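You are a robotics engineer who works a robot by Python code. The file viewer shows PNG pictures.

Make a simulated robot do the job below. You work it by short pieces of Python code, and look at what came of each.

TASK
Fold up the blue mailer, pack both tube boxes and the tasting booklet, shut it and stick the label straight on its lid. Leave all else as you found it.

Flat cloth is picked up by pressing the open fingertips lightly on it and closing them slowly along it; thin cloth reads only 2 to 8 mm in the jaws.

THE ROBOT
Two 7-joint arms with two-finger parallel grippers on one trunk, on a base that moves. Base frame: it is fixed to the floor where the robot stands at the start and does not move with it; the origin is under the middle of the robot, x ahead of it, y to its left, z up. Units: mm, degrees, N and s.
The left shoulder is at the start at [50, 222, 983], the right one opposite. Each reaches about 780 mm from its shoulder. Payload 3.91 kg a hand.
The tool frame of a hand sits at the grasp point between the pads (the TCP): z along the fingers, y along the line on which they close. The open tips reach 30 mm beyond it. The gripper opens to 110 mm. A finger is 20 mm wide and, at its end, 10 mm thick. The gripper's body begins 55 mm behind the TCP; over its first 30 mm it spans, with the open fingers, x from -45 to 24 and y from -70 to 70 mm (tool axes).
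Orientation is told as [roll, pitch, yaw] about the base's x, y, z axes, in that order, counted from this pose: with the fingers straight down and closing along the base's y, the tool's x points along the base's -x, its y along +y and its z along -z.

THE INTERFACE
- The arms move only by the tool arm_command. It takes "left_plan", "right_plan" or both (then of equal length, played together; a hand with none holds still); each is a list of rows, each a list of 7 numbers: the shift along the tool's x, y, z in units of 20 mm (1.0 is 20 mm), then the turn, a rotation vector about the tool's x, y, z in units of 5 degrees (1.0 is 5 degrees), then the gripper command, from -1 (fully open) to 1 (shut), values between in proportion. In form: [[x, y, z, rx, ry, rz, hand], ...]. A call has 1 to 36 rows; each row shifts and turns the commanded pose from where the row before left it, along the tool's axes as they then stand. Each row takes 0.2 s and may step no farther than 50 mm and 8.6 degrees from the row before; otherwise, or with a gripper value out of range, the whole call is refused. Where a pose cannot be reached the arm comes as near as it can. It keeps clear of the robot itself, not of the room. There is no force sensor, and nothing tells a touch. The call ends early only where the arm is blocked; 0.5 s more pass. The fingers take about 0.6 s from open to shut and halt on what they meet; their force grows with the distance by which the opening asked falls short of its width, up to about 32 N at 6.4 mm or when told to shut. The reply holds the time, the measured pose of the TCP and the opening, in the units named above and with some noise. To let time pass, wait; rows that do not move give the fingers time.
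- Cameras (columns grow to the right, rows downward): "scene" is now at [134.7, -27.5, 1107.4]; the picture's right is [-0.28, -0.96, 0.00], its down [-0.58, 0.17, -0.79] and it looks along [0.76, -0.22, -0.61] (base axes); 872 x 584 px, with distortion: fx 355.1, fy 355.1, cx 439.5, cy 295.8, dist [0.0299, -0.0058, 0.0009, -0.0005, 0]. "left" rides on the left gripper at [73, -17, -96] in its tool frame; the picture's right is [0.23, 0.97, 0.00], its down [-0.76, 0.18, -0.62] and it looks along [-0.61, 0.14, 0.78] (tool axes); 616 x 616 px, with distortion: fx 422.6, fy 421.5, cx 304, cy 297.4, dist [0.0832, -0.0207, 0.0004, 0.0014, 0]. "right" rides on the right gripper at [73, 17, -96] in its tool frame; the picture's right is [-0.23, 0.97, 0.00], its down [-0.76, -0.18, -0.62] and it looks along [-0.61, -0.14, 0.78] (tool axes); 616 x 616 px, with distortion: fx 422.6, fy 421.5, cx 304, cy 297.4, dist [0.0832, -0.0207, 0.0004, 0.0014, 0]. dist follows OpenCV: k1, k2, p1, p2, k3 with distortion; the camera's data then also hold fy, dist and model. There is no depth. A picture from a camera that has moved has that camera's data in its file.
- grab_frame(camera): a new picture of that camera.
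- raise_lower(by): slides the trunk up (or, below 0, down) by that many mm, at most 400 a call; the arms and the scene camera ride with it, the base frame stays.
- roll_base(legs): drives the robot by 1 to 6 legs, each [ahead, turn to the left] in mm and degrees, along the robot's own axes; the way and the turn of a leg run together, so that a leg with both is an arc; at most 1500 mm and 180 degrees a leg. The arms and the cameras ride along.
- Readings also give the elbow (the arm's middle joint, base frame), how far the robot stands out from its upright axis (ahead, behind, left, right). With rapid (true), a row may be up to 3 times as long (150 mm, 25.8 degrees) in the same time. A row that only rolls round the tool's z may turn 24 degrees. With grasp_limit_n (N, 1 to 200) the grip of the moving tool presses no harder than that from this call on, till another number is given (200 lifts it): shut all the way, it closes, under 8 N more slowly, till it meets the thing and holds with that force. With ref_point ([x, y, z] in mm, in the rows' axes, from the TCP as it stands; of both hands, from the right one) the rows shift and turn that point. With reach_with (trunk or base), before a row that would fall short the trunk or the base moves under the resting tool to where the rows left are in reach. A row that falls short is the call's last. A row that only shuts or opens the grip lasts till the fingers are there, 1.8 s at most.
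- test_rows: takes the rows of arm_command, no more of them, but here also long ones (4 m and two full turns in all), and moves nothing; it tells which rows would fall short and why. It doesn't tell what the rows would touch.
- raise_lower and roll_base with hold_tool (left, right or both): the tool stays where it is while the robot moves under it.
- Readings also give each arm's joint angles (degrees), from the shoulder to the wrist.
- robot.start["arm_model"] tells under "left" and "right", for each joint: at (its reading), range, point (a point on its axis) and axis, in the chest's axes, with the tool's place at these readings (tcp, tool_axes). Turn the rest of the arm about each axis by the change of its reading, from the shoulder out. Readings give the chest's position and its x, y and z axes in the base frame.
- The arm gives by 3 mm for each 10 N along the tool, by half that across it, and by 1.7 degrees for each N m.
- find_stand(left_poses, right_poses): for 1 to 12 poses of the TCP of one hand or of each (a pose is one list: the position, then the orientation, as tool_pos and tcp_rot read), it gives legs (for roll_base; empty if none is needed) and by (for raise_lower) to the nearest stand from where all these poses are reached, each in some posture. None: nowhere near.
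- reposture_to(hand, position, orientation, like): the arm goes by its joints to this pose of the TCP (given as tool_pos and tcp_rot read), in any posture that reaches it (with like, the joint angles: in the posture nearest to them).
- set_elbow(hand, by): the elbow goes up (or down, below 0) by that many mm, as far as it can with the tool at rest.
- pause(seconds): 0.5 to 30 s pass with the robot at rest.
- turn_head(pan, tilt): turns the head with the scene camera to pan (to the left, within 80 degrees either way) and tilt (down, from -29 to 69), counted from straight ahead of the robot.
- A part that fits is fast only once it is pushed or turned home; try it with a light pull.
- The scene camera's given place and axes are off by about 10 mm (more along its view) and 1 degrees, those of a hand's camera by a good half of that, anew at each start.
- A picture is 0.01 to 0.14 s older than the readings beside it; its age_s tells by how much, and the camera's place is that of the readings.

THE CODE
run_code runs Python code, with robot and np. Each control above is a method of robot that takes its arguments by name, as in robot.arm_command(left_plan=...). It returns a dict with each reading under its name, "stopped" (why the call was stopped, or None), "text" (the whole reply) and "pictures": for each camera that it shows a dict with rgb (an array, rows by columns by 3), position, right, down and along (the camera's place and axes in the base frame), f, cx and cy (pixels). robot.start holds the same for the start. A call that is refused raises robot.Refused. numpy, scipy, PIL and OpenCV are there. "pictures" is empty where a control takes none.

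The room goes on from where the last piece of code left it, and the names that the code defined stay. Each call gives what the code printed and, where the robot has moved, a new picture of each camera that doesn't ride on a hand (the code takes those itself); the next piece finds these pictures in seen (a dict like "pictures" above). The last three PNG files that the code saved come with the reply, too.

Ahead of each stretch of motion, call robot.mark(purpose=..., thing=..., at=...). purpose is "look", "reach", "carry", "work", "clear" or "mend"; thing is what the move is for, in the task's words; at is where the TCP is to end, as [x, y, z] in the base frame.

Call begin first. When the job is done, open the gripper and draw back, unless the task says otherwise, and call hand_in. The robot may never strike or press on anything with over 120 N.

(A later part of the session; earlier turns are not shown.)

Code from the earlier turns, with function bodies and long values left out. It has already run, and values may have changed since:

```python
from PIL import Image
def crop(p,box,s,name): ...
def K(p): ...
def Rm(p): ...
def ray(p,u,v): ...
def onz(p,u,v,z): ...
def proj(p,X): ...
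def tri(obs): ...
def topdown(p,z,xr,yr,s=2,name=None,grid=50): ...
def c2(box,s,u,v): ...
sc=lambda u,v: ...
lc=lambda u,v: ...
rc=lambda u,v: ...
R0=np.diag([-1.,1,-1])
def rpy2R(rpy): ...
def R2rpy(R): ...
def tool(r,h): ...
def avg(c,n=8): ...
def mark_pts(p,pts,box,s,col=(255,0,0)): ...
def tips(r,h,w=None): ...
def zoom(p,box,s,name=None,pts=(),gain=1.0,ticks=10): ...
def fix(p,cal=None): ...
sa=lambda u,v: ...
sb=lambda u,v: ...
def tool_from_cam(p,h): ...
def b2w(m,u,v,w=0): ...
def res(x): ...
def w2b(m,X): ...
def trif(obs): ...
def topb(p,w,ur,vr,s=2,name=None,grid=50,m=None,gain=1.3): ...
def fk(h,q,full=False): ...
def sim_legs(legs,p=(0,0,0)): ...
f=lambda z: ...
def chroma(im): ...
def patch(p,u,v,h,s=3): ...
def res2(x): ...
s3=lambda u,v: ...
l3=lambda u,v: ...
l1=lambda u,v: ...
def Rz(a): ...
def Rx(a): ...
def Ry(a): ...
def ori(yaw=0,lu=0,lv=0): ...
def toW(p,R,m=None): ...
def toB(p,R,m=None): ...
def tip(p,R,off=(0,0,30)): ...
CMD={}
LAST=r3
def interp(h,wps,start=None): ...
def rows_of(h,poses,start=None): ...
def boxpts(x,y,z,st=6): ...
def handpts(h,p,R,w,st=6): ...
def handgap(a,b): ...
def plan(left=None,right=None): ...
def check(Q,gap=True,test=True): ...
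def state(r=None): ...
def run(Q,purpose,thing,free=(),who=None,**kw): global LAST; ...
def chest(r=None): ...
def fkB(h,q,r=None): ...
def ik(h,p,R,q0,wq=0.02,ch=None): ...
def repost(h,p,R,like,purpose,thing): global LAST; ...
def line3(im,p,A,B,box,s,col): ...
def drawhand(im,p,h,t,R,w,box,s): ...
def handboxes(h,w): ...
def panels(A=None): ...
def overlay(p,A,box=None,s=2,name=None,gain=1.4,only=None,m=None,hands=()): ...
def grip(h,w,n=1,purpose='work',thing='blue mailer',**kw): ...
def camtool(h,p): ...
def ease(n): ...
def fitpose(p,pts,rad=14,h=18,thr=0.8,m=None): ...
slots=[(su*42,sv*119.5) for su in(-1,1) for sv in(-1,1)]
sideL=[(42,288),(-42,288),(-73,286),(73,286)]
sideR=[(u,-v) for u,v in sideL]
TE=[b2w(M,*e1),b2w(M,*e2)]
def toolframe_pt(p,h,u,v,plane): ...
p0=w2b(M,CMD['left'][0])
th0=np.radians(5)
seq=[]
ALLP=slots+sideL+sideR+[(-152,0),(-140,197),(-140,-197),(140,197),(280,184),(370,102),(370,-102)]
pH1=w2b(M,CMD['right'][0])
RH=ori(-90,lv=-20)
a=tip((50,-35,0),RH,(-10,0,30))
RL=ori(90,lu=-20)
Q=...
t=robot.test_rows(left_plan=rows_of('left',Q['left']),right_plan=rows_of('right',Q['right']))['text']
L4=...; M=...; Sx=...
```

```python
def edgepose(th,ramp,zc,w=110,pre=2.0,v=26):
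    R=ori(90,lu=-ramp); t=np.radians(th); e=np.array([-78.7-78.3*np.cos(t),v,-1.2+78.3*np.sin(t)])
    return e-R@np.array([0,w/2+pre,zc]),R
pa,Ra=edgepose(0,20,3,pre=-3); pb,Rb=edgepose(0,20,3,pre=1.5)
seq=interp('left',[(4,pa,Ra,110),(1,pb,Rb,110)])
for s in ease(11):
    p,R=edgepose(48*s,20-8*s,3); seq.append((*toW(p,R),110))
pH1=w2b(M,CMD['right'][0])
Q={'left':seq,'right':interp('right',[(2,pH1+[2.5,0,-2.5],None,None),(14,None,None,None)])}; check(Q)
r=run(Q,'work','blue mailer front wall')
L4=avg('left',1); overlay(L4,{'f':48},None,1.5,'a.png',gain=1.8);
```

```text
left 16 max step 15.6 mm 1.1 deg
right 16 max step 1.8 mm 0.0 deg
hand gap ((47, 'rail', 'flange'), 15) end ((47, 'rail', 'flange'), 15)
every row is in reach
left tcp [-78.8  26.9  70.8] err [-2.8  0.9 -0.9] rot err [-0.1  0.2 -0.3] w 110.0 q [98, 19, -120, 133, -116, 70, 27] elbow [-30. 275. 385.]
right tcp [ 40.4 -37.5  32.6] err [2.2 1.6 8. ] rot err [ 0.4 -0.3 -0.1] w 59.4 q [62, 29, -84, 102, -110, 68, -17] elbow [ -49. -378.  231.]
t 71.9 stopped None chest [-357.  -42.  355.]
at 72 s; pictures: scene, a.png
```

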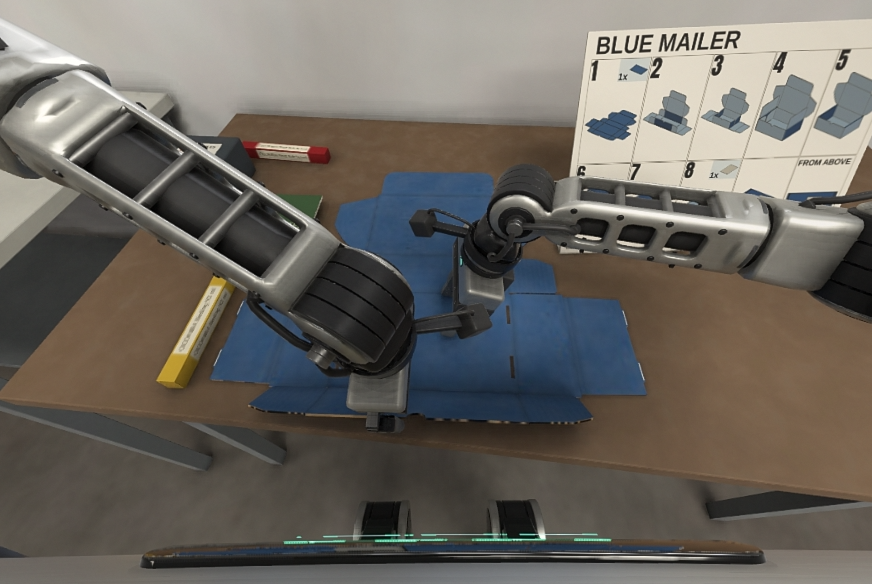

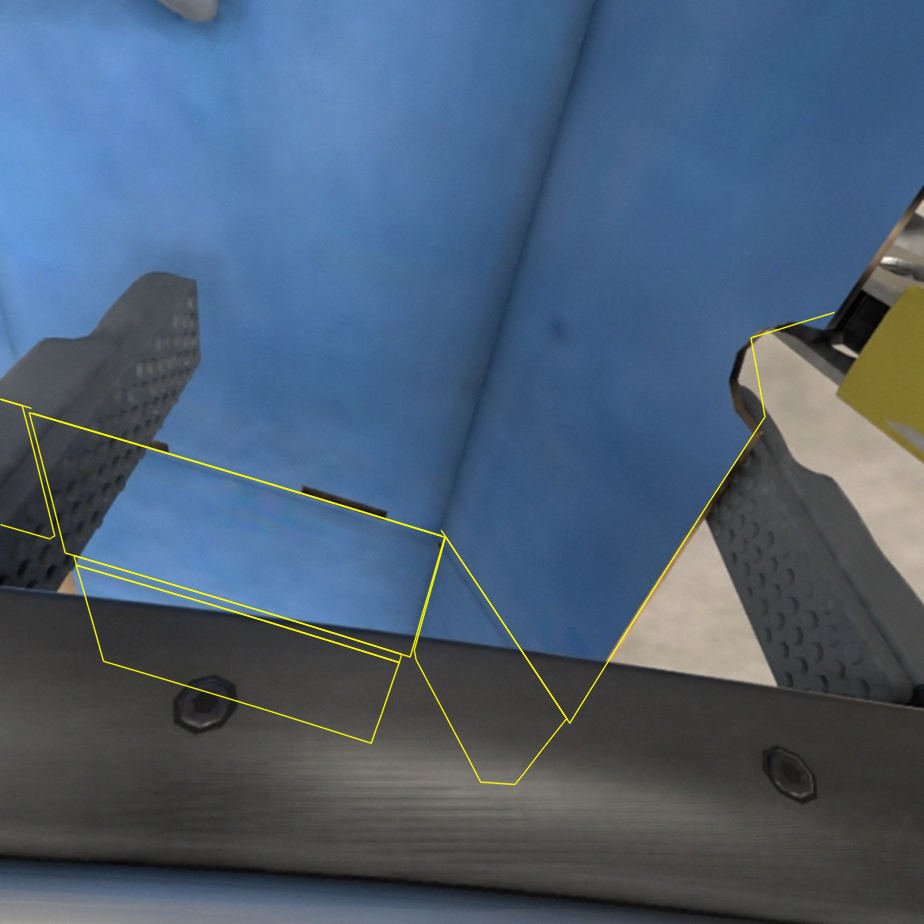

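```python
print('contact on pad',toolframe_pt(L4,'left',708/1.5,517/1.5,55),toolframe_pt(L4,'left',755/1.5,447/1.5,55))
p,R=toB(*CMD['left'][:2]); print('tip now',p+R@[0,55,30])
def padat(u,v,w_,ramp,op): 
    R=ori(90,lu=-ramp); return tip((u,v,w_),R,(0,op/2,30)),R,op
Q=plan(left=[(3,*padat(-102,34,40,8,90)),(3,*padat(-80,52,44,3,70)),(4,*padat(-59.5,62,44,0,60)),(2,*padat(-59.5,62,44,0,60))])
check(Q)
```

```text
contact on pad [-8.7 55.   5.1] [10.5 55.   5.2]
tip now [-123.52301562   26.           30.994078  ]
left 12 max step 8.7 mm 1.7 deg
hand gap ((5, 'cam', 'wrist'), 6) end ((12, 'cam', 'wrist'), 11)
every row is in reach
at 72 s; pictures: scene
```

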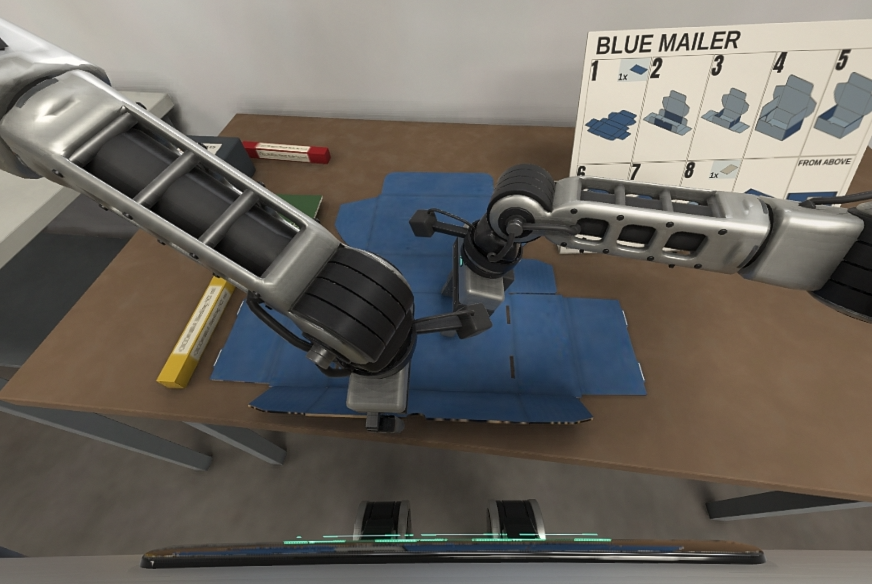

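```python
Q=plan(left=[(3,*padat(-102,32,39,12,90)),(3,*padat(-80,50,44,12,70)),(4,*padat(-59.5,60,44,12,60)),(1,*padat(-59.5,60,44,12,60))])
check(Q)
r=run(Q,'work','blue mailer front wall')
La=avg('left',1); Sa=avg('scene',1)
Q=plan(left=[(4,*padat(-97,60,44,12,60))])
r=run(Q,'work','blue mailer front wall')
Lb=avg('left',1)
Image.fromarray(np.hstack([overlay(La,{'f':115},None,1.5,gain=1.8),overlay(Lb,{'f':90},None,1.5,gain=1.8)])).save('a.png')
overlay(Sa,{'f':115},(200,200,680,470),3,'b.png');
```

```text
left 11 max step 8.4 mm 0.0 deg
hand gap ((15, 'cam', 'wrist'), 9) end ((15, 'cam', 'wrist'), 10)
every row is in reach
left tcp [-40.2  58.3  81.1] err [-3.8 -1.7  1.5] rot err [-0.1  0.7 -0. ] w 60.9 q [102, 27, -122, 130, -111, 66, 15] elbow [-55. 315. 400.]
right tcp [ 42.2 -36.3  32.5] err [4.  2.8 7.9] rot err [ 0.8 -0.3 -0.2] w 59.1 q [63, 29, -84, 102, -109, 68, -17] elbow [ -48. -379.  229.]
t 74.2 stopped None chest [-356.  -41.  350.]
left tcp [-74.6  61.5  81.1] err [-0.7  1.5  1.5] rot err [-0.1 -0.2 -0. ] w 60.4 q [101, 27, -122, 138, -116, 69, 23] elbow [-50. 313. 394.]
right tcp [ 42.2 -36.3  32.4] err [4.  2.8 7.8] rot err [ 0.7 -0.2 -0.1] w 59.1 q [63, 29, -84, 102, -109, 68, -17] elbow [ -48. -379.  229.]
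t 75.4 stopped None chest [-356.  -41.  350.]
at 75 s; pictures: scene, a.png, b.png
```

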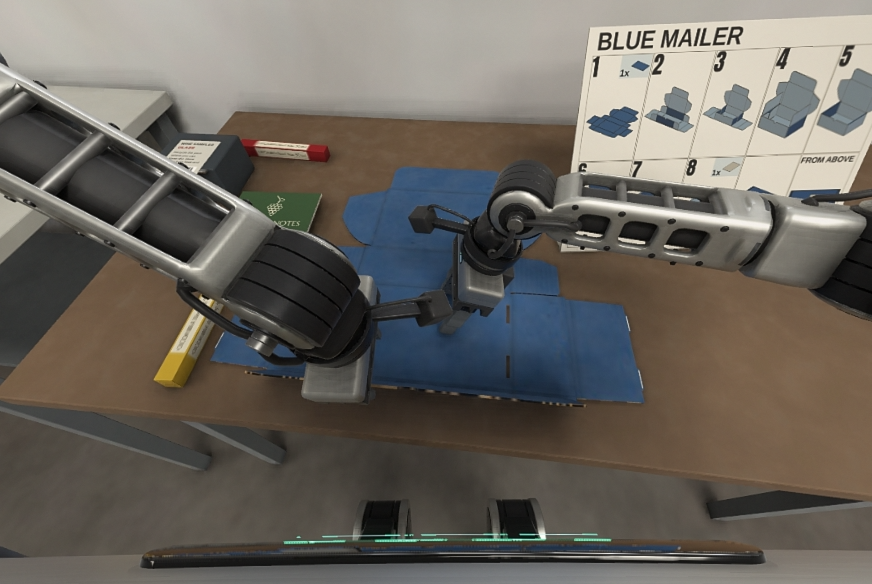

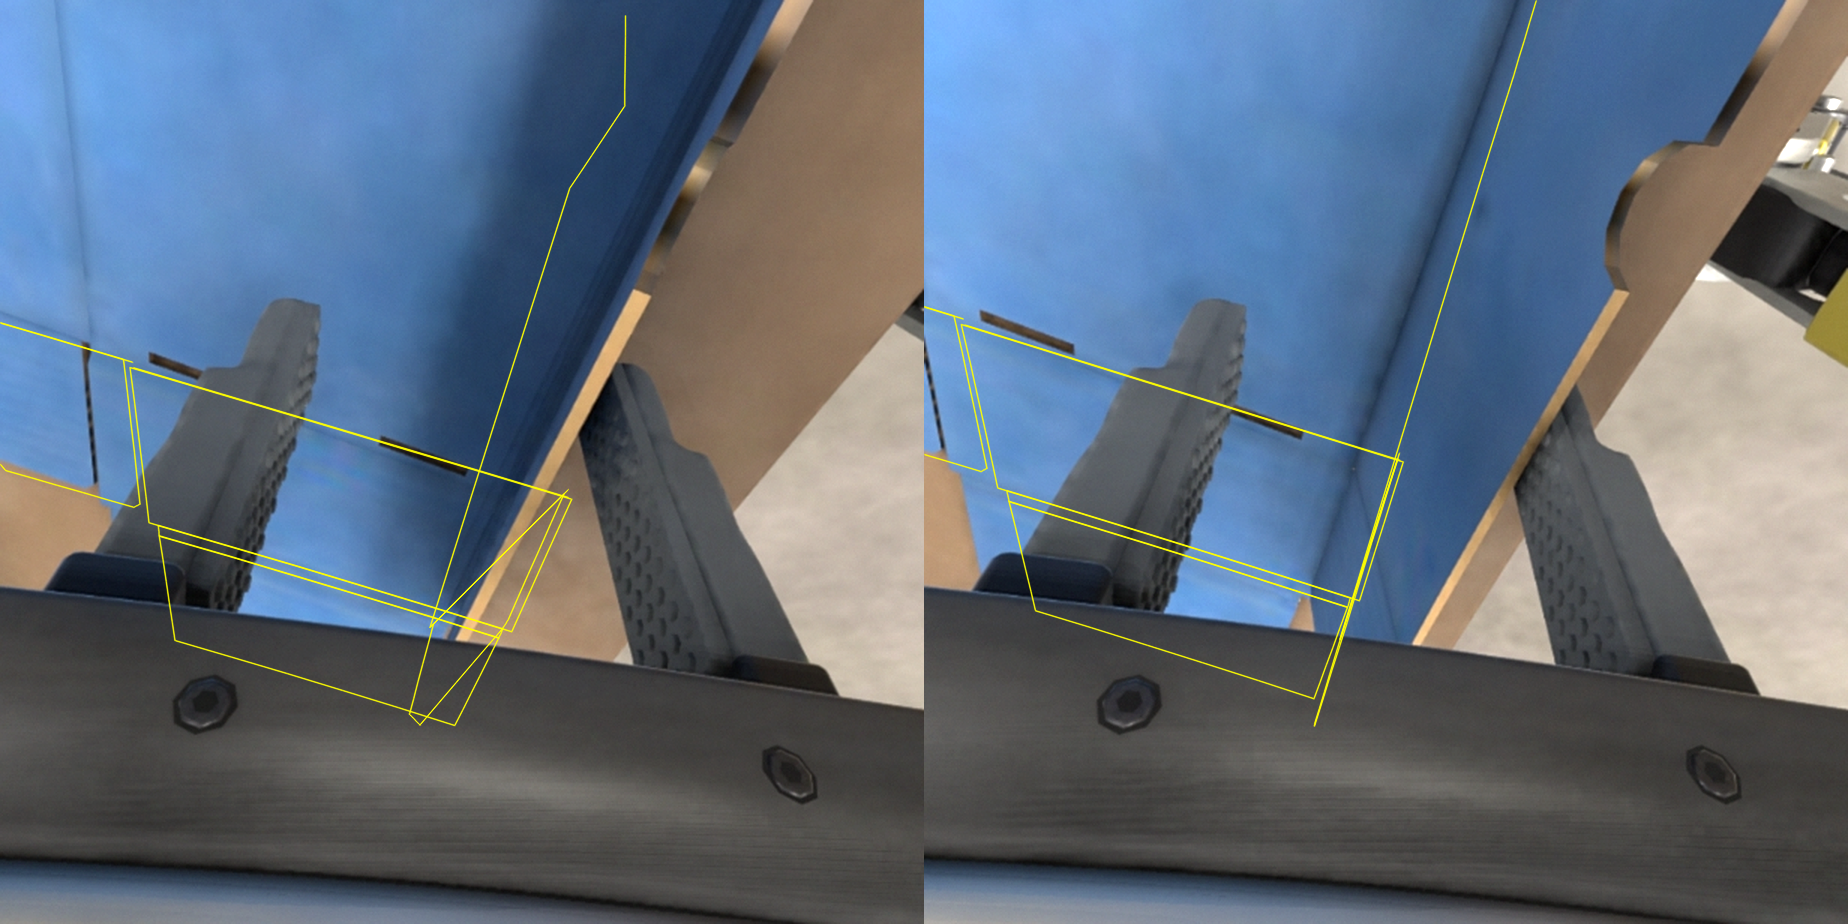

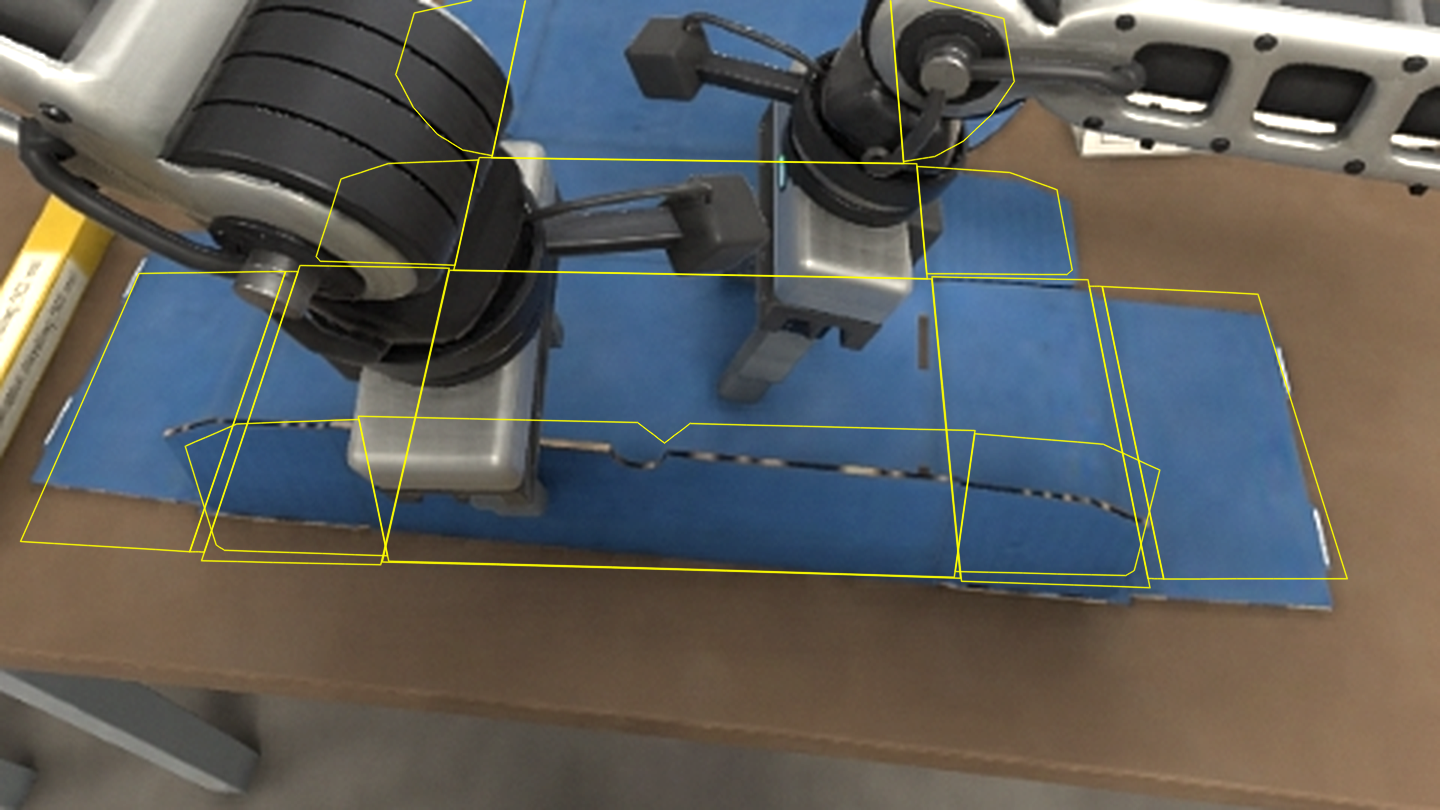

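```python
Sx=avg('scene',3); Mg=dict(M); c=b2w(M,5,3); Mg['x'],Mg['y']=c[0],c[1]; Mg['yaw']-=3.5
M=fitpose(Sx,slots+sideL+sideR+[(140,197),(140,-197),(280,184),(370,102),(370,-102)],m=Mg,rad=10); print(M['yaw'],w2b(M,TE[0]),w2b(M,TE[1])); state()
def ang_from_pixel(p,u,v,key,name,poly_idx,A0=None,rng=(0,180)):
    "angle of crease key at which the edge between two polygon vertices passes through the pixel"
    best=None; q=fix(p)
    for a in np.arange(rng[0],rng[1],0.5):
        A=dict(A0 or {}); A[key]=a; P_=panels(A)[name]; e=np.linspace(P_[poly_idx[0]],P_[poly_idx[1]],80)
        d=np.linalg.norm(proj(q,b2w(M,*e.T).T)-[u,v],axis=1).min()
        if best is None or d<best[0]: best=(round(d,1),a)
    return best
print('pushed',ang_from_pixel(La,635/1.5,291/1.5,'f','f',(3,2),rng=(40,140)),ang_from_pixel(Sa,200+672/3,200+455/3,'f','f',(5,6),rng=(40,140)))
print('eased',ang_from_pixel(Lb,(1617-924)/1.5,291/1.5,'f','f',(3,2),rng=(30,140)))
Image.fromarray(np.hstack([overlay(La,{'f':100},None,1.5,gain=1.8),overlay(Lb,{'f':66},None,1.5,gain=1.8)])).save('a.png')
R4=avg('right',1); overlay(R4,{'f':66},None,1.5,'b.png',gain=1.8);
```

```text
shift [ 1.98  0.78 -0.34] n 12 [((-42.0, -119.5), (0.1, 0.5)), ((42.0, -119.5), (-0.6, 0.2)), ((-42.0, 288.0), (-6.7, -0.6)), ((-73.0, 286.0), (1.4, -0.8)), ((42.0, -288.0), (0.2, 0.1)), ((-42.0, -288.0), (0.3, 0.4)), ((-73.0, -286.0), (0.1, 0.5)), ((73.0, -286.0), (-0.1, -0.0)), ((140.0, -197.0), (-0.4, 0.4)), ((280.0, 184.0), (0.3, -1.3)), ((370.0, 102.0), (-0.4, -1.5)), ((370.0, -102.0), (0.6, 8.5))]
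-14.433222294030683 [-147.5009429   -34.53522983   -2.        ] [-148.30752132   40.18921348   -2.        ]
left tcp [-85.3  52.3  81.1] err [-0.8  1.5  1.5] rot err [-0.1 -0.2 -0. ] w 60.4 q [101, 27, -122, 138, -116, 69, 23] elbow [-78. 304. 394.]
right tcp [ 37.8 -37.6  32.4] err [3.8 3.1 7.8] rot err [ 0.7 -0.1 -0.1] w 59.1 q [63, 29, -84, 102, -109, 68, -17] elbow [ -29. -386.  229.]
t 75.4 stopped None chest [-359.  -69.  350.]
pushed (np.float64(1.2), np.float64(98.0)) (np.float64(0.4), np.float64(96.5))
eased (np.float64(1.8), np.float64(64.5))
at 75 s; pictures: a.png, b.png
```

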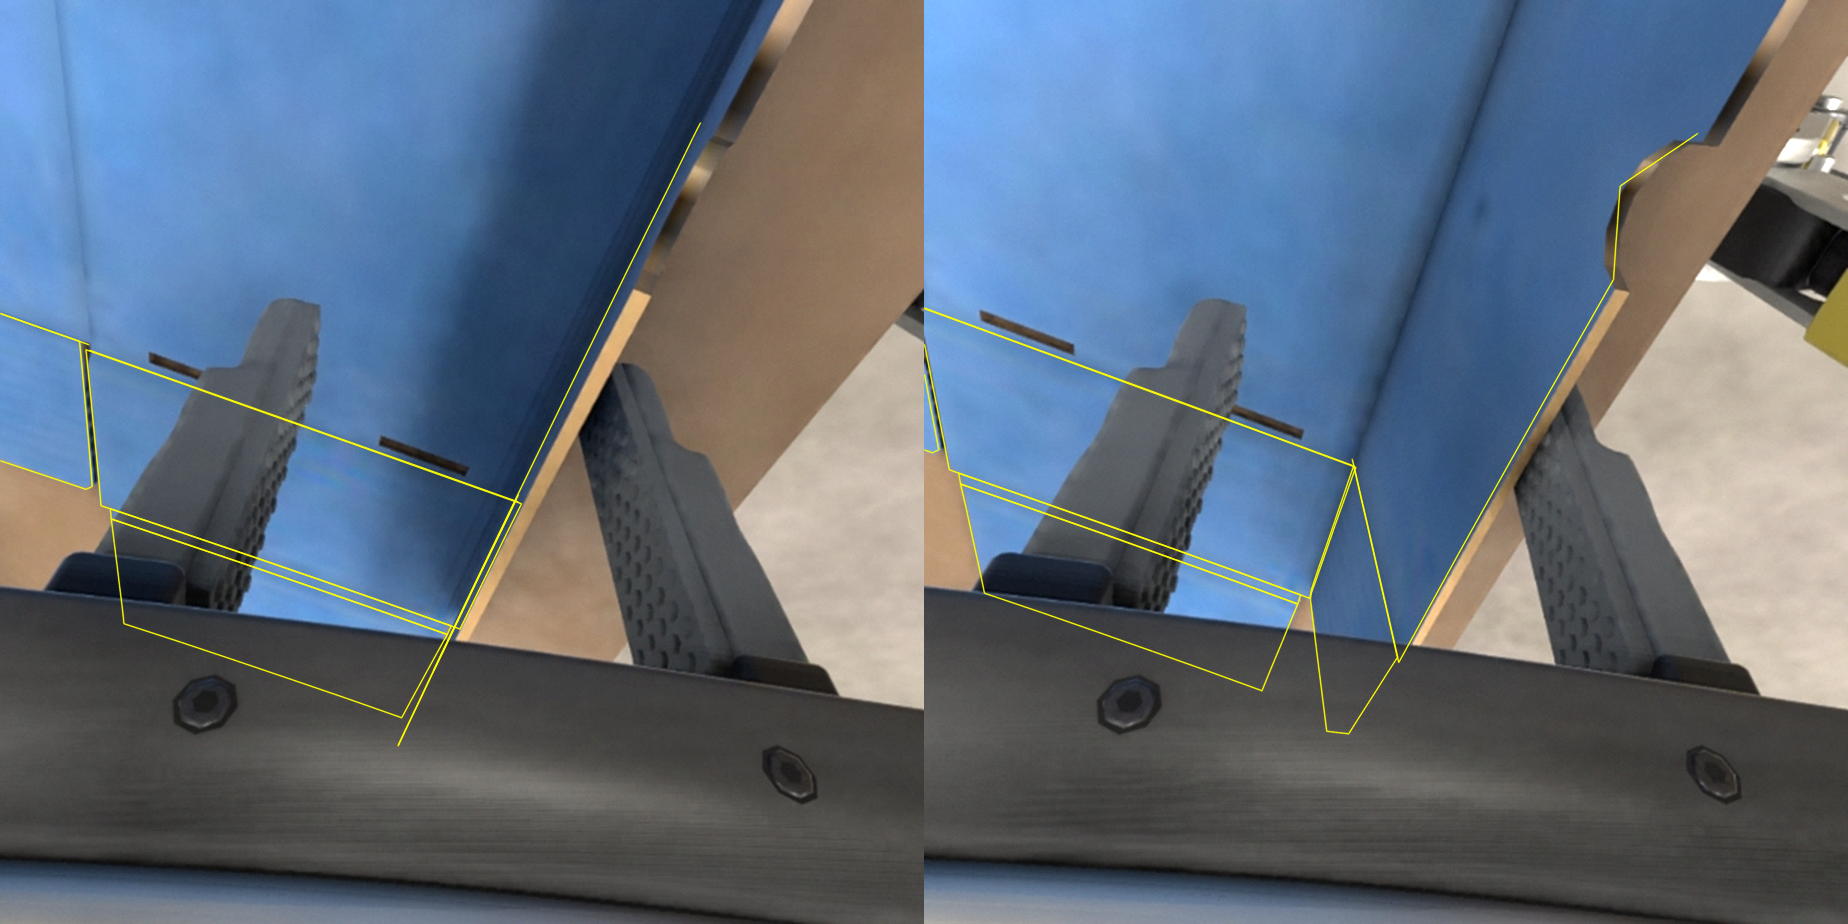

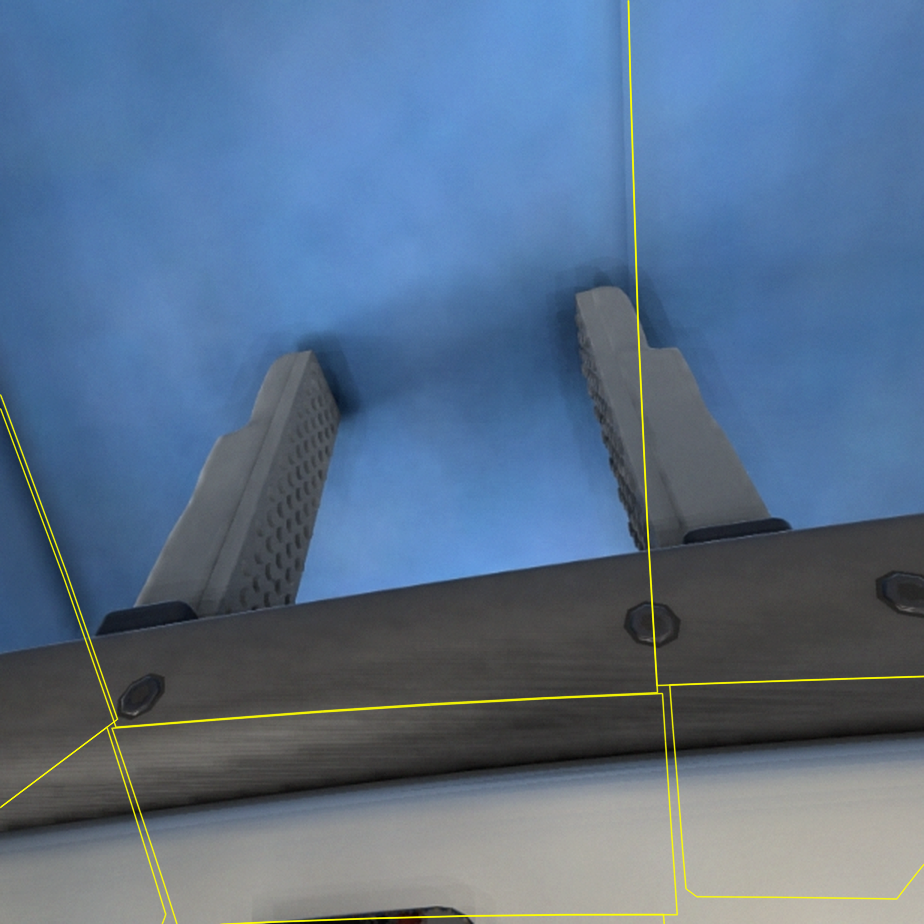

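```python
def pushpose(th,rad=68,v=24,ramp=22,op=44,yaw=78):
    R=Ry(-ramp)@Rz(yaw)@R0; t=np.radians(th)
    e=np.array([-78.7-rad*np.cos(t)-1.0*np.sin(t),v,-0.9+rad*np.sin(t)-1.0*np.cos(t)])
    return tip(e,R,(-10,op/2,30)),R,op
pH1=w2b(M,CMD['right'][0])
Q=plan(left=[(3,*pushpose(68,rad=66,v=40,ramp=18,op=50,yaw=83)),(2,*pushpose(85,v=32)),(2,*pushpose(103,v=32))],right=[(2,pH1+[3,2.5,-3],None,None)])
check(Q)
for th in(115,130,140): print(th,handgap([*toW(*pushpose(th,v=32)[:2]),44],Q['right'][-1]))
r=run(Q,'work','blue mailer front wall')
La=avg('left',1); overlay(La,{'f':103},None,1.5,'a.png',gain=1.8); print(camtool('left',La)-w2b(M,CMD['left'][0]))
```

```text
left 7 max step 12.7 mm 4.1 deg
right 7 max step 2.5 mm 0.0 deg
hand gap ((40, 'tip-1', 'rail'), 6) end ((40, 'tip-1', 'rail'), 6)
every row is in reach
115 (33, 'rail', 'wrist')
130 (31, 'body', 'wrist')
140 (23, 'cam', 'wrist')
left tcp [-59.6  18.  101.9] err [-2.1  0.4  1.2] rot err [0.3 0.2 0.1] w 44.3 q [105, 18, -120, 136, -120, 71, 17] elbow [-62. 262. 417.]
right tcp [ 37.9 -37.4  32.3] err [ 0.9  0.7 10.7] rot err [ 0.4 -0.1 -0.2] w 59.1 q [62, 28, -84, 102, -109, 68, -17] elbow [ -31. -381.  227.]
t 77.2 stopped None chest [-360.  -70.  352.]
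[-3.69612262  1.01828946  1.73334327]
at 77 s; pictures: scene, a.png
```

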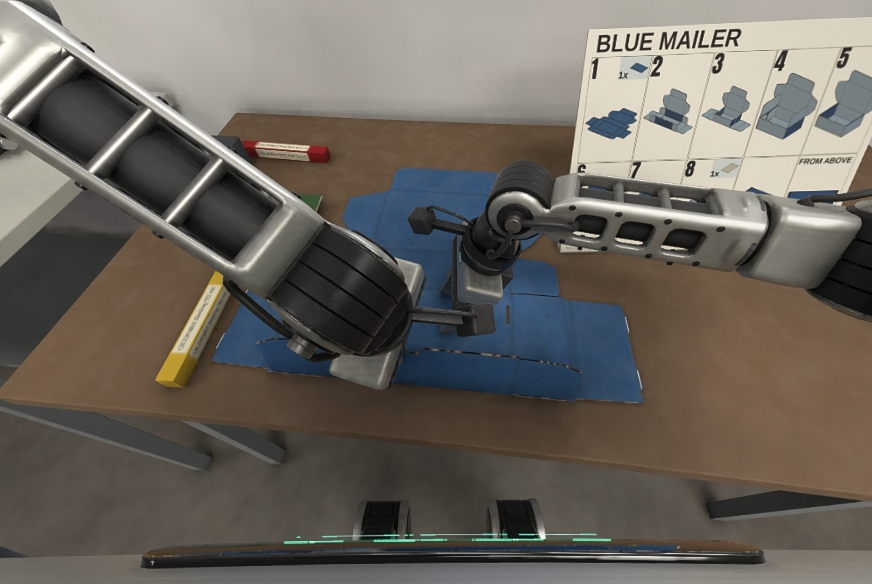

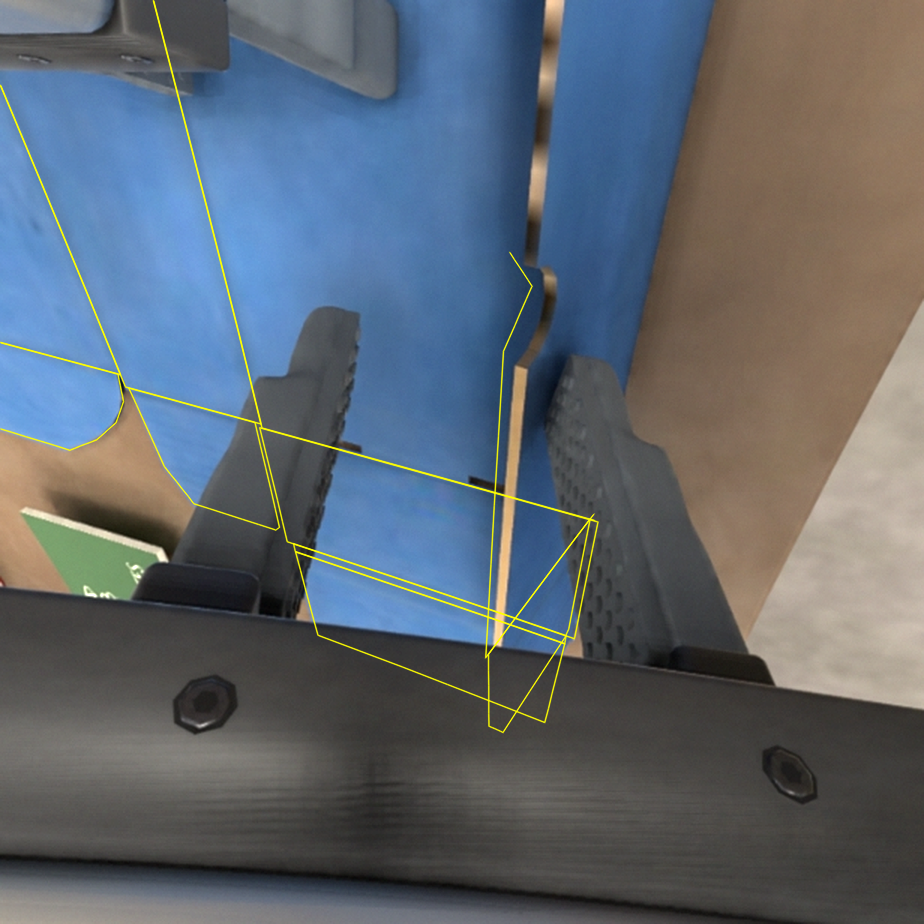

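```python
Q=plan(left=[(2,*pushpose(117,v=32)),(2,*pushpose(131,v=32))])
r=run(Q,'work','blue mailer front wall')
La=avg('left',1); print(camtool('left',La)-w2b(M,CMD['left'][0]))
ima=overlay(La,{'f':129},None,1.5,gain=1.8)
Image.fromarray(ima).save('a.png')
```

```text
left tcp [-28.2  17.   87.5] err [-0.1 -0.6  1.4] rot err [0.2 0.2 0.1] w 44.1 q [104, 18, -122, 129, -121, 67, 12] elbow [-63. 261. 411.]
right tcp [ 37.9 -37.4  32.3] err [ 1.   0.7 10.7] rot err [ 0.4 -0.1 -0.2] w 59.1 q [62, 28, -84, 102, -109, 68, -17] elbow [ -31. -380.  230.]
t 78.4 stopped None chest [-360.  -70.  353.]
[-1.04319884 -0.34258212  2.1986295 ]
at 78 s; pictures: scene, a.png
```

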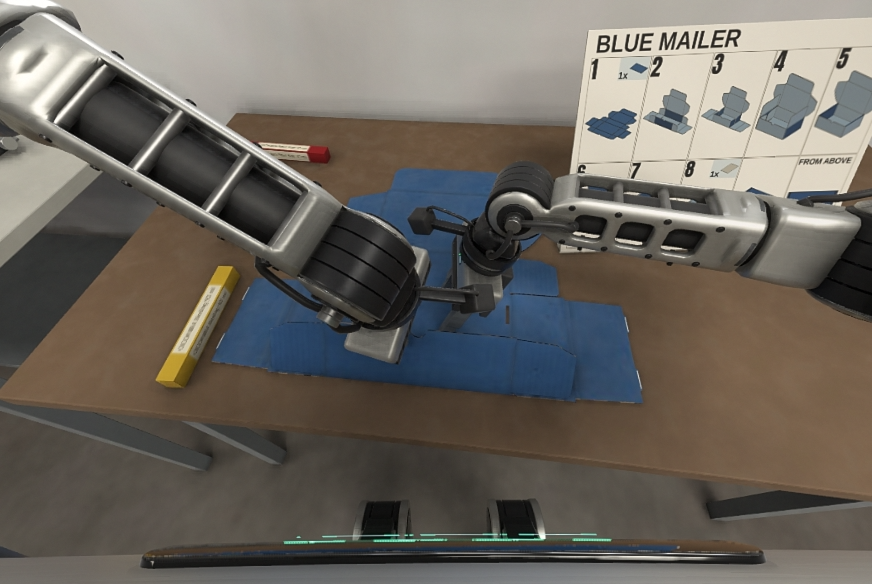

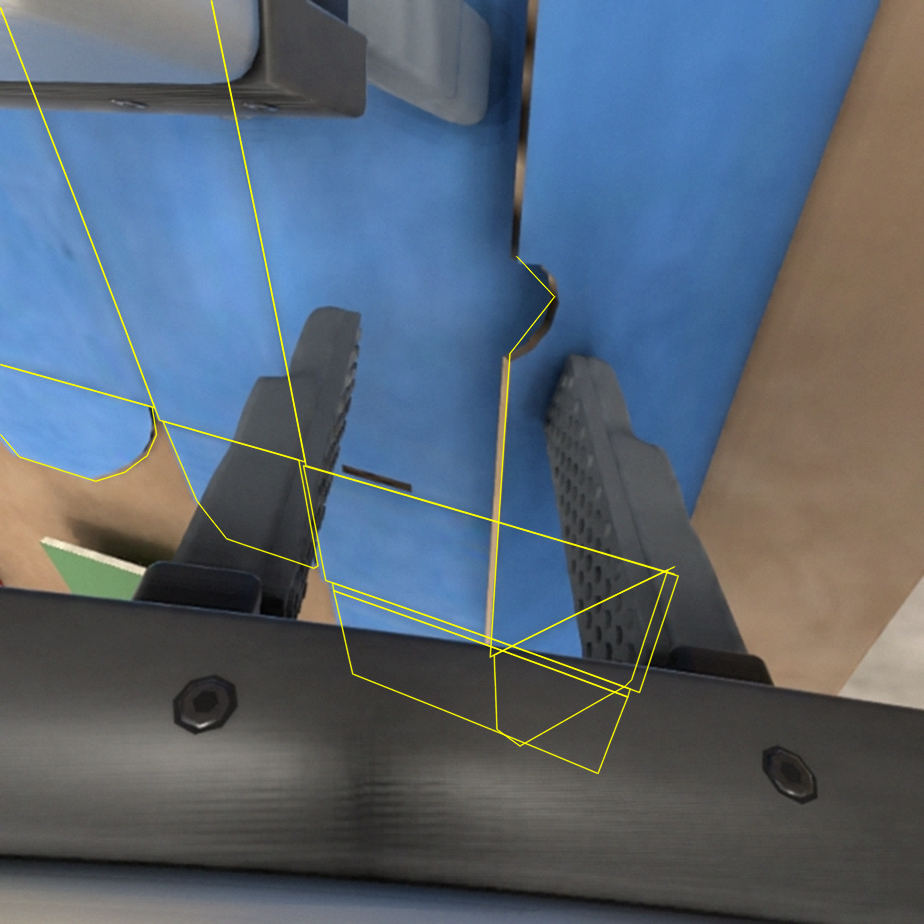

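```python
Q=plan(left=[(2,*pushpose(105,v=32)),(3,*pushpose(70,v=32,ramp=15,op=50,yaw=85))])
r=run(Q,'clear','blue mailer front wall')
La=avg('left',1); Sx=avg('scene',2)
Image.fromarray(np.hstack([overlay(La,{'f':90},None,1.5,gain=1.8),overlay(Sx,{'f':90},(400,250,708,558),3)])).save('a.png')
```

```text
left tcp [-89.1  18.4  98.7] err [-1.6 -1.5  0.9] rot err [ 0.2 -0.2 -0. ] w 50.1 q [104, 19, -119, 138, -114, 70, 22] elbow [-63. 266. 410.]
right tcp [ 37.9 -37.3  32.3] err [ 1.   0.8 10.7] rot err [ 0.4 -0.1 -0.2] w 59.1 q [63, 28, -84, 102, -109, 68, -17] elbow [ -32. -385.  226.]
t 80.7 stopped None chest [-360.  -70.  350.]
at 81 s; pictures: scene, a.png
```

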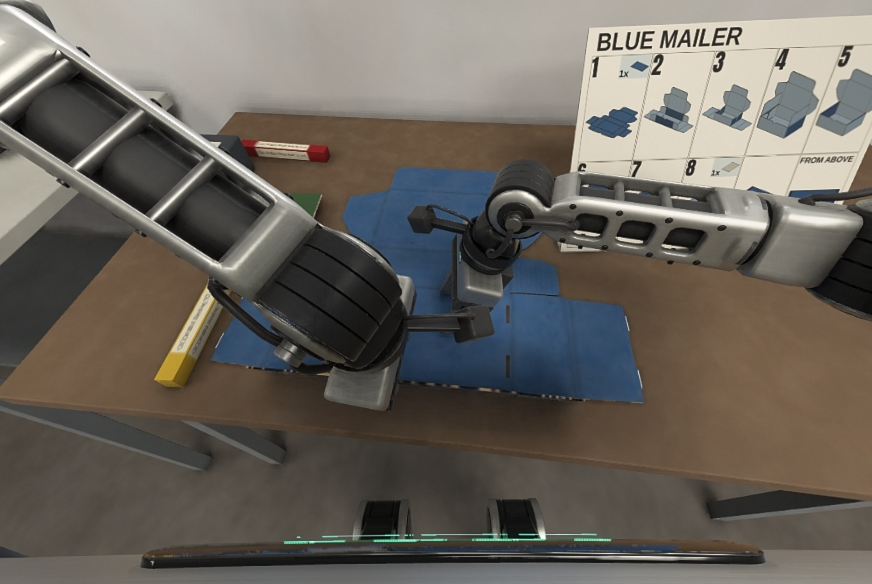

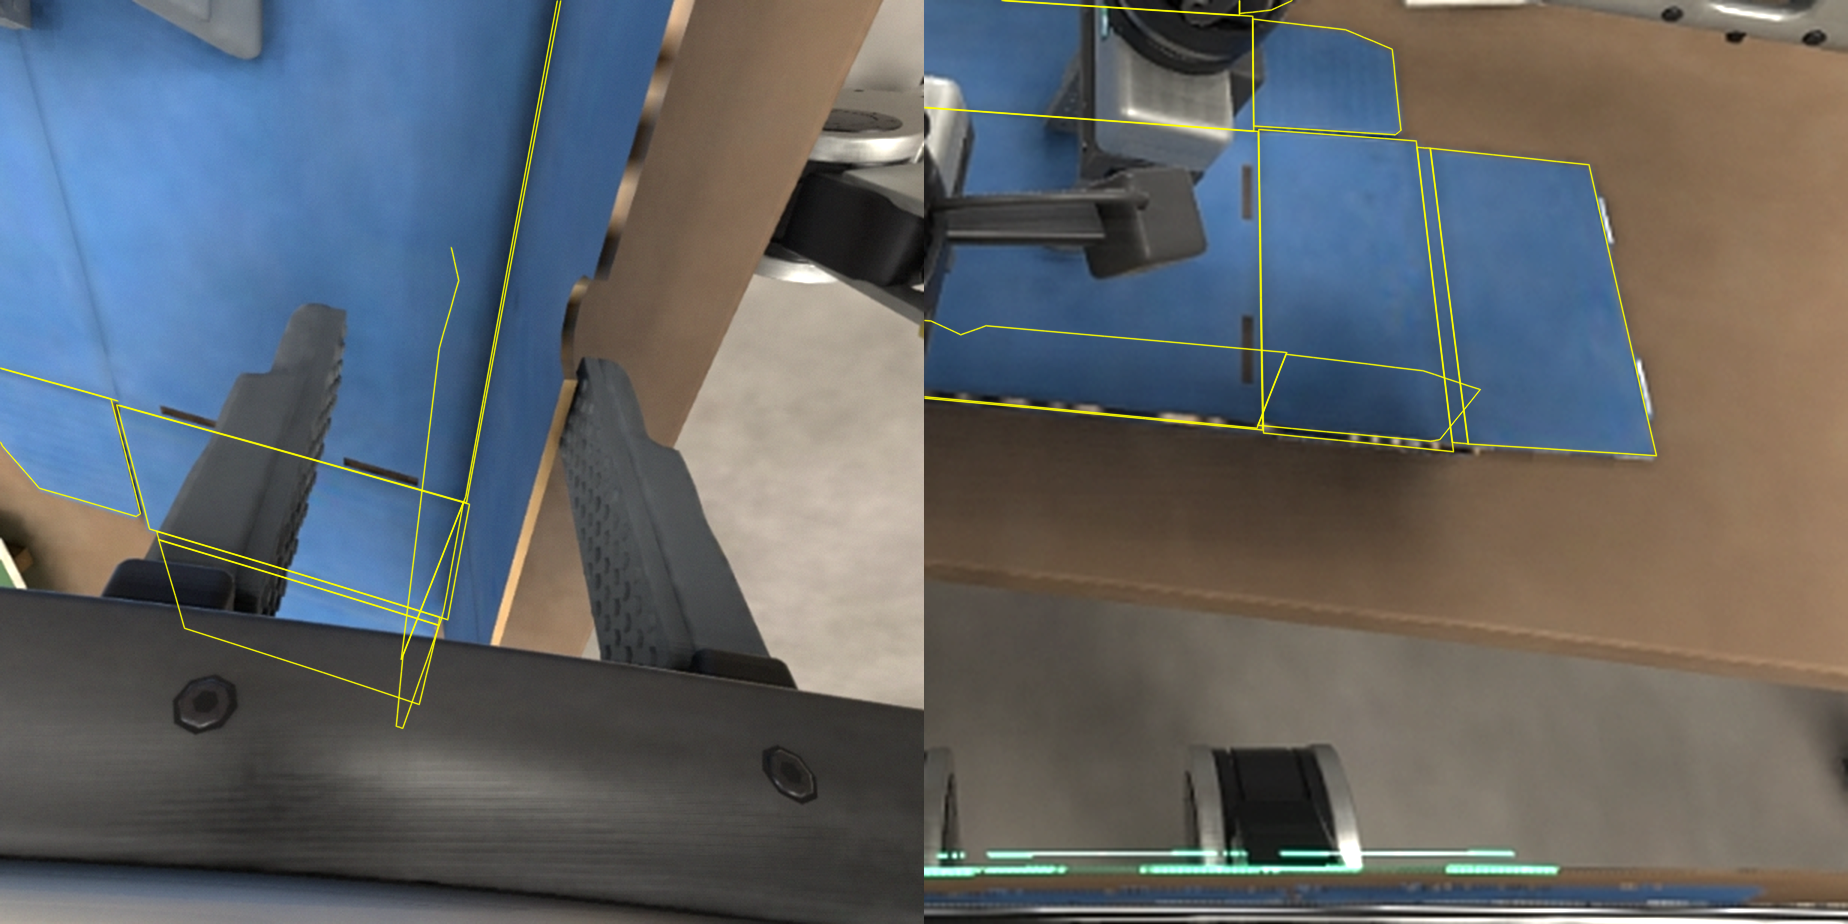

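```python
Q=plan(left=[(4,*pushpose(36,rad=76,v=32,ramp=12,op=76,yaw=90))]); check(Q)
r=run(Q,'clear','blue mailer front wall')
La=avg('left',1); Sx=avg('scene',2)
Image.fromarray(np.hstack([overlay(La,{'f':50},None,1.5,gain=1.8),overlay(Sx,{'f':50},(400,250,708,558),3)])).save('a.png')
```

```text
left 4 max step 9.8 mm 1.5 deg
hand gap ((56, 'tip-1', 'rail'), 0) end ((65, 'fin-1', 'rail'), 3)
every row is in reach
left tcp [-108.8   19.4   80.5] err [ 1.  -2.6  0.3] rot err [ 0.3 -0.2  0.1] w 76.1 q [100, 18, -120, 138, -116, 71, 28] elbow [-58. 264. 390.]
right tcp [ 37.9 -37.3  32.3] err [ 1.   0.8 10.7] rot err [ 0.4 -0.1 -0.2] w 59.1 q [63, 28, -84, 102, -109, 68, -17] elbow [ -32. -385.  226.]
t 81.8 stopped None chest [-360.  -70.  350.]
at 82 s; pictures: scene, a.png
```

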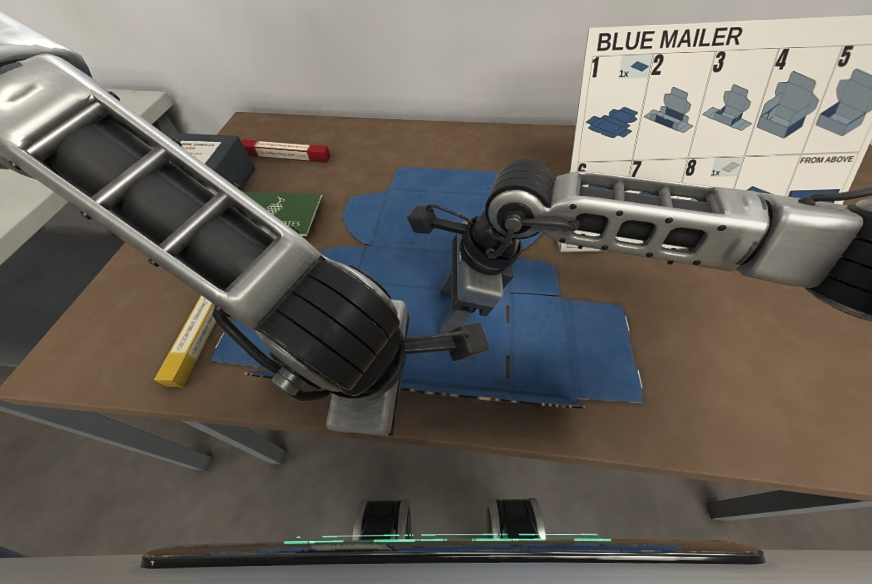

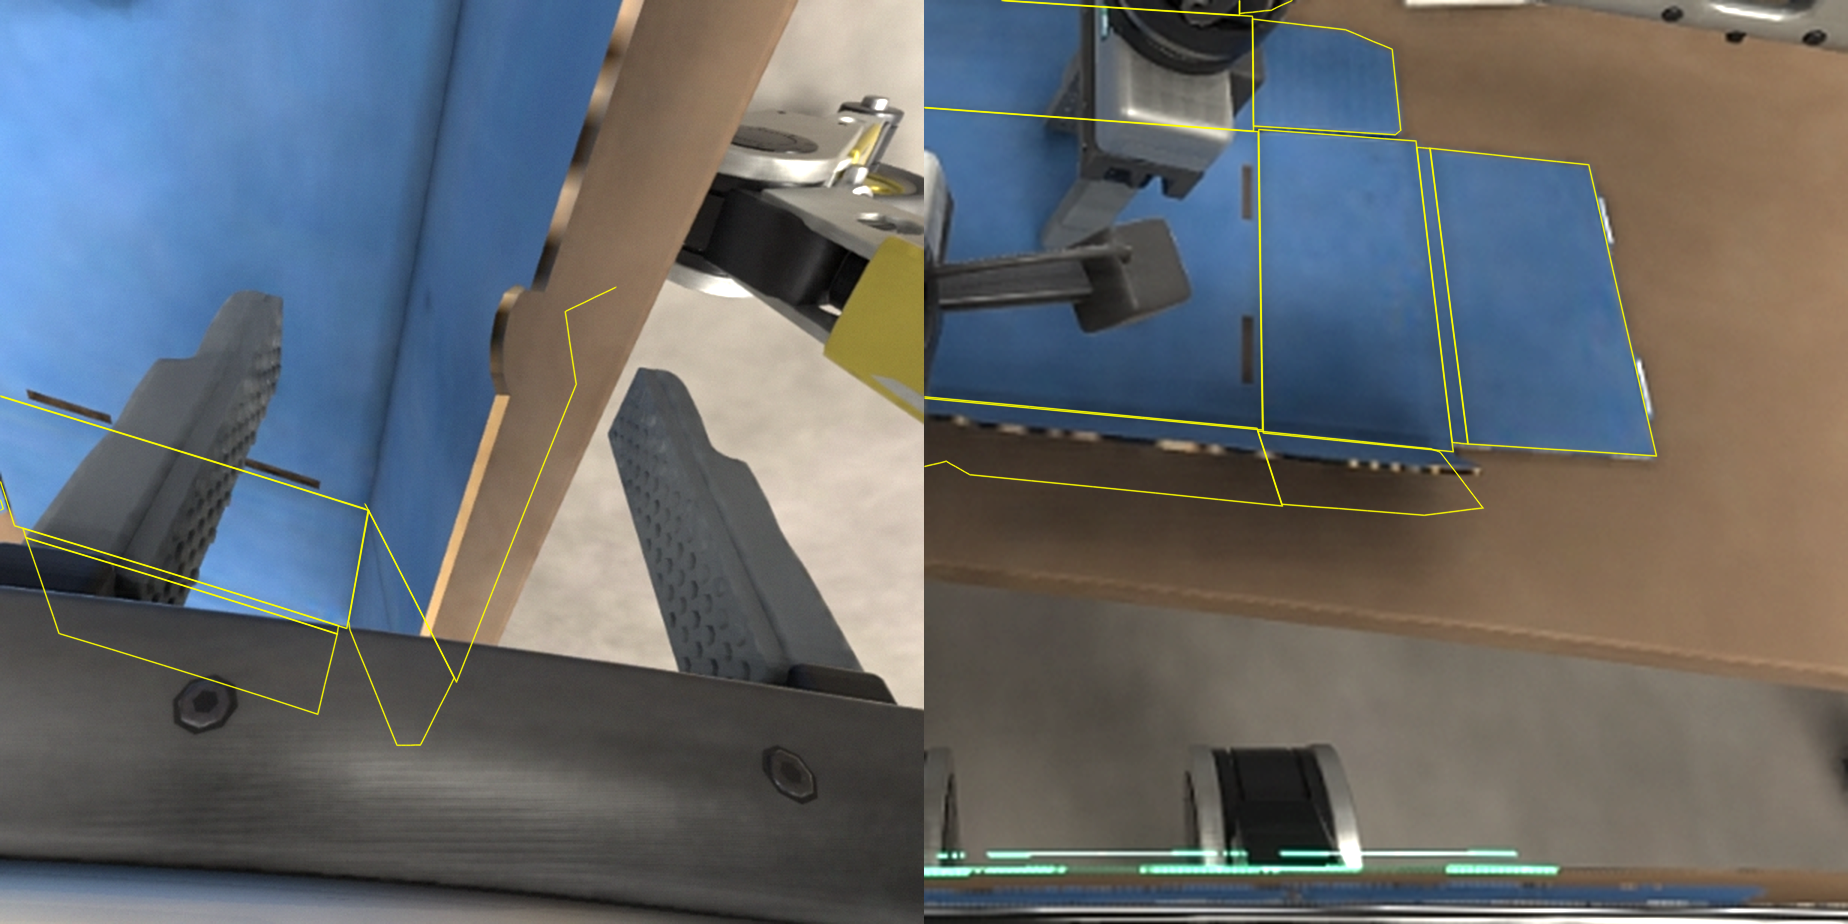

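```python
print('rest',ang_from_pixel(La,497/1.5,396/1.5,'f','f',(3,2),rng=(30,140)))
kw=dict(v=40,ramp=24,yaw=74)
Q=plan(left=[(3,*pushpose(66,rad=67,v=38,ramp=18,op=54,yaw=82)),(2,*pushpose(92,**kw)),(2,*pushpose(116,**kw)),(2,*pushpose(136,**kw)),(2,*pushpose(151,**kw))]); check(Q)
r=run(Q,'work','blue mailer front wall')
La=avg('left',1); Sa=avg('scene',1); print(camtool('left',La)-w2b(M,CMD['left'][0]))
r=robot.pause(seconds=12); LAST=r; state()
Q=plan(left=[(2,*pushpose(130,**kw)),(2,*pushpose(100,**kw)),(3,*pushpose(66,v=40,ramp=14,op=80,yaw=84))])
r=run(Q,'clear','blue mailer front wall')
Lb=avg('left',1)
Image.fromarray(np.hstack([overlay(La,{'f':150},None,1.5,gain=1.8),overlay(Lb,{'f':86},None,1.5,gain=1.8)])).save('a.png')
```

```text
rest (np.float64(1.9), np.float64(62.0))
left 11 max step 14.4 mm 5.0 deg
hand gap ((20, 'rail', 'cam'), 10) end ((20, 'rail', 'cam'), 10)
every row is in reach
left tcp [-18.4  23.7  73.5] err [-3.2 -0.6  5.7] rot err [0.8 0.2 0.1] w 44.3 q [103, 18, -126, 128, -125, 66, 9] elbow [-58. 260. 405.]
right tcp [ 37.9 -37.3  32.3] err [ 1.   0.8 10.7] rot err [ 0.4 -0.2 -0.2] w 59.1 q [62, 28, -84, 102, -109, 68, -17] elbow [ -29. -382.  231.]
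t 84.5 stopped None chest [-362.  -70.  353.]
[-3.69200897  0.81317039  4.01196558]
left tcp [-17.6  23.8  70.6] err [-2.4 -0.5  2.8] rot err [ 0.7 -0.1  0. ] w 44.3 q [102, 18, -126, 127, -126, 66, 9] elbow [-58. 258. 401.]
right tcp [ 38.  -37.3  32.3] err [ 1.   0.8 10.7] rot err [ 0.4 -0.2 -0.1] w 59.0 q [62, 28, -84, 102, -109, 68, -17] elbow [ -29. -382.  231.]
t 97.1 stopped None chest [-361.  -70.  353.]
left tcp [-77.2  24.7  99.8] err [-0.2 -1.1  0.5] rot err [-0.1 -0.2  0.2] w 79.6 q [104, 21, -119, 136, -112, 69, 16] elbow [-70. 280. 413.]
right tcp [ 38.  -37.3  32.3] err [ 1.   0.8 10.7] rot err [ 0.4 -0.1 -0.1] w 59.0 q [62, 28, -84, 102, -109, 68, -17] elbow [ -29. -382.  231.]
t 98.9 stopped None chest [-361.  -69.  353.]
at 99 s; pictures: scene, a.png
```

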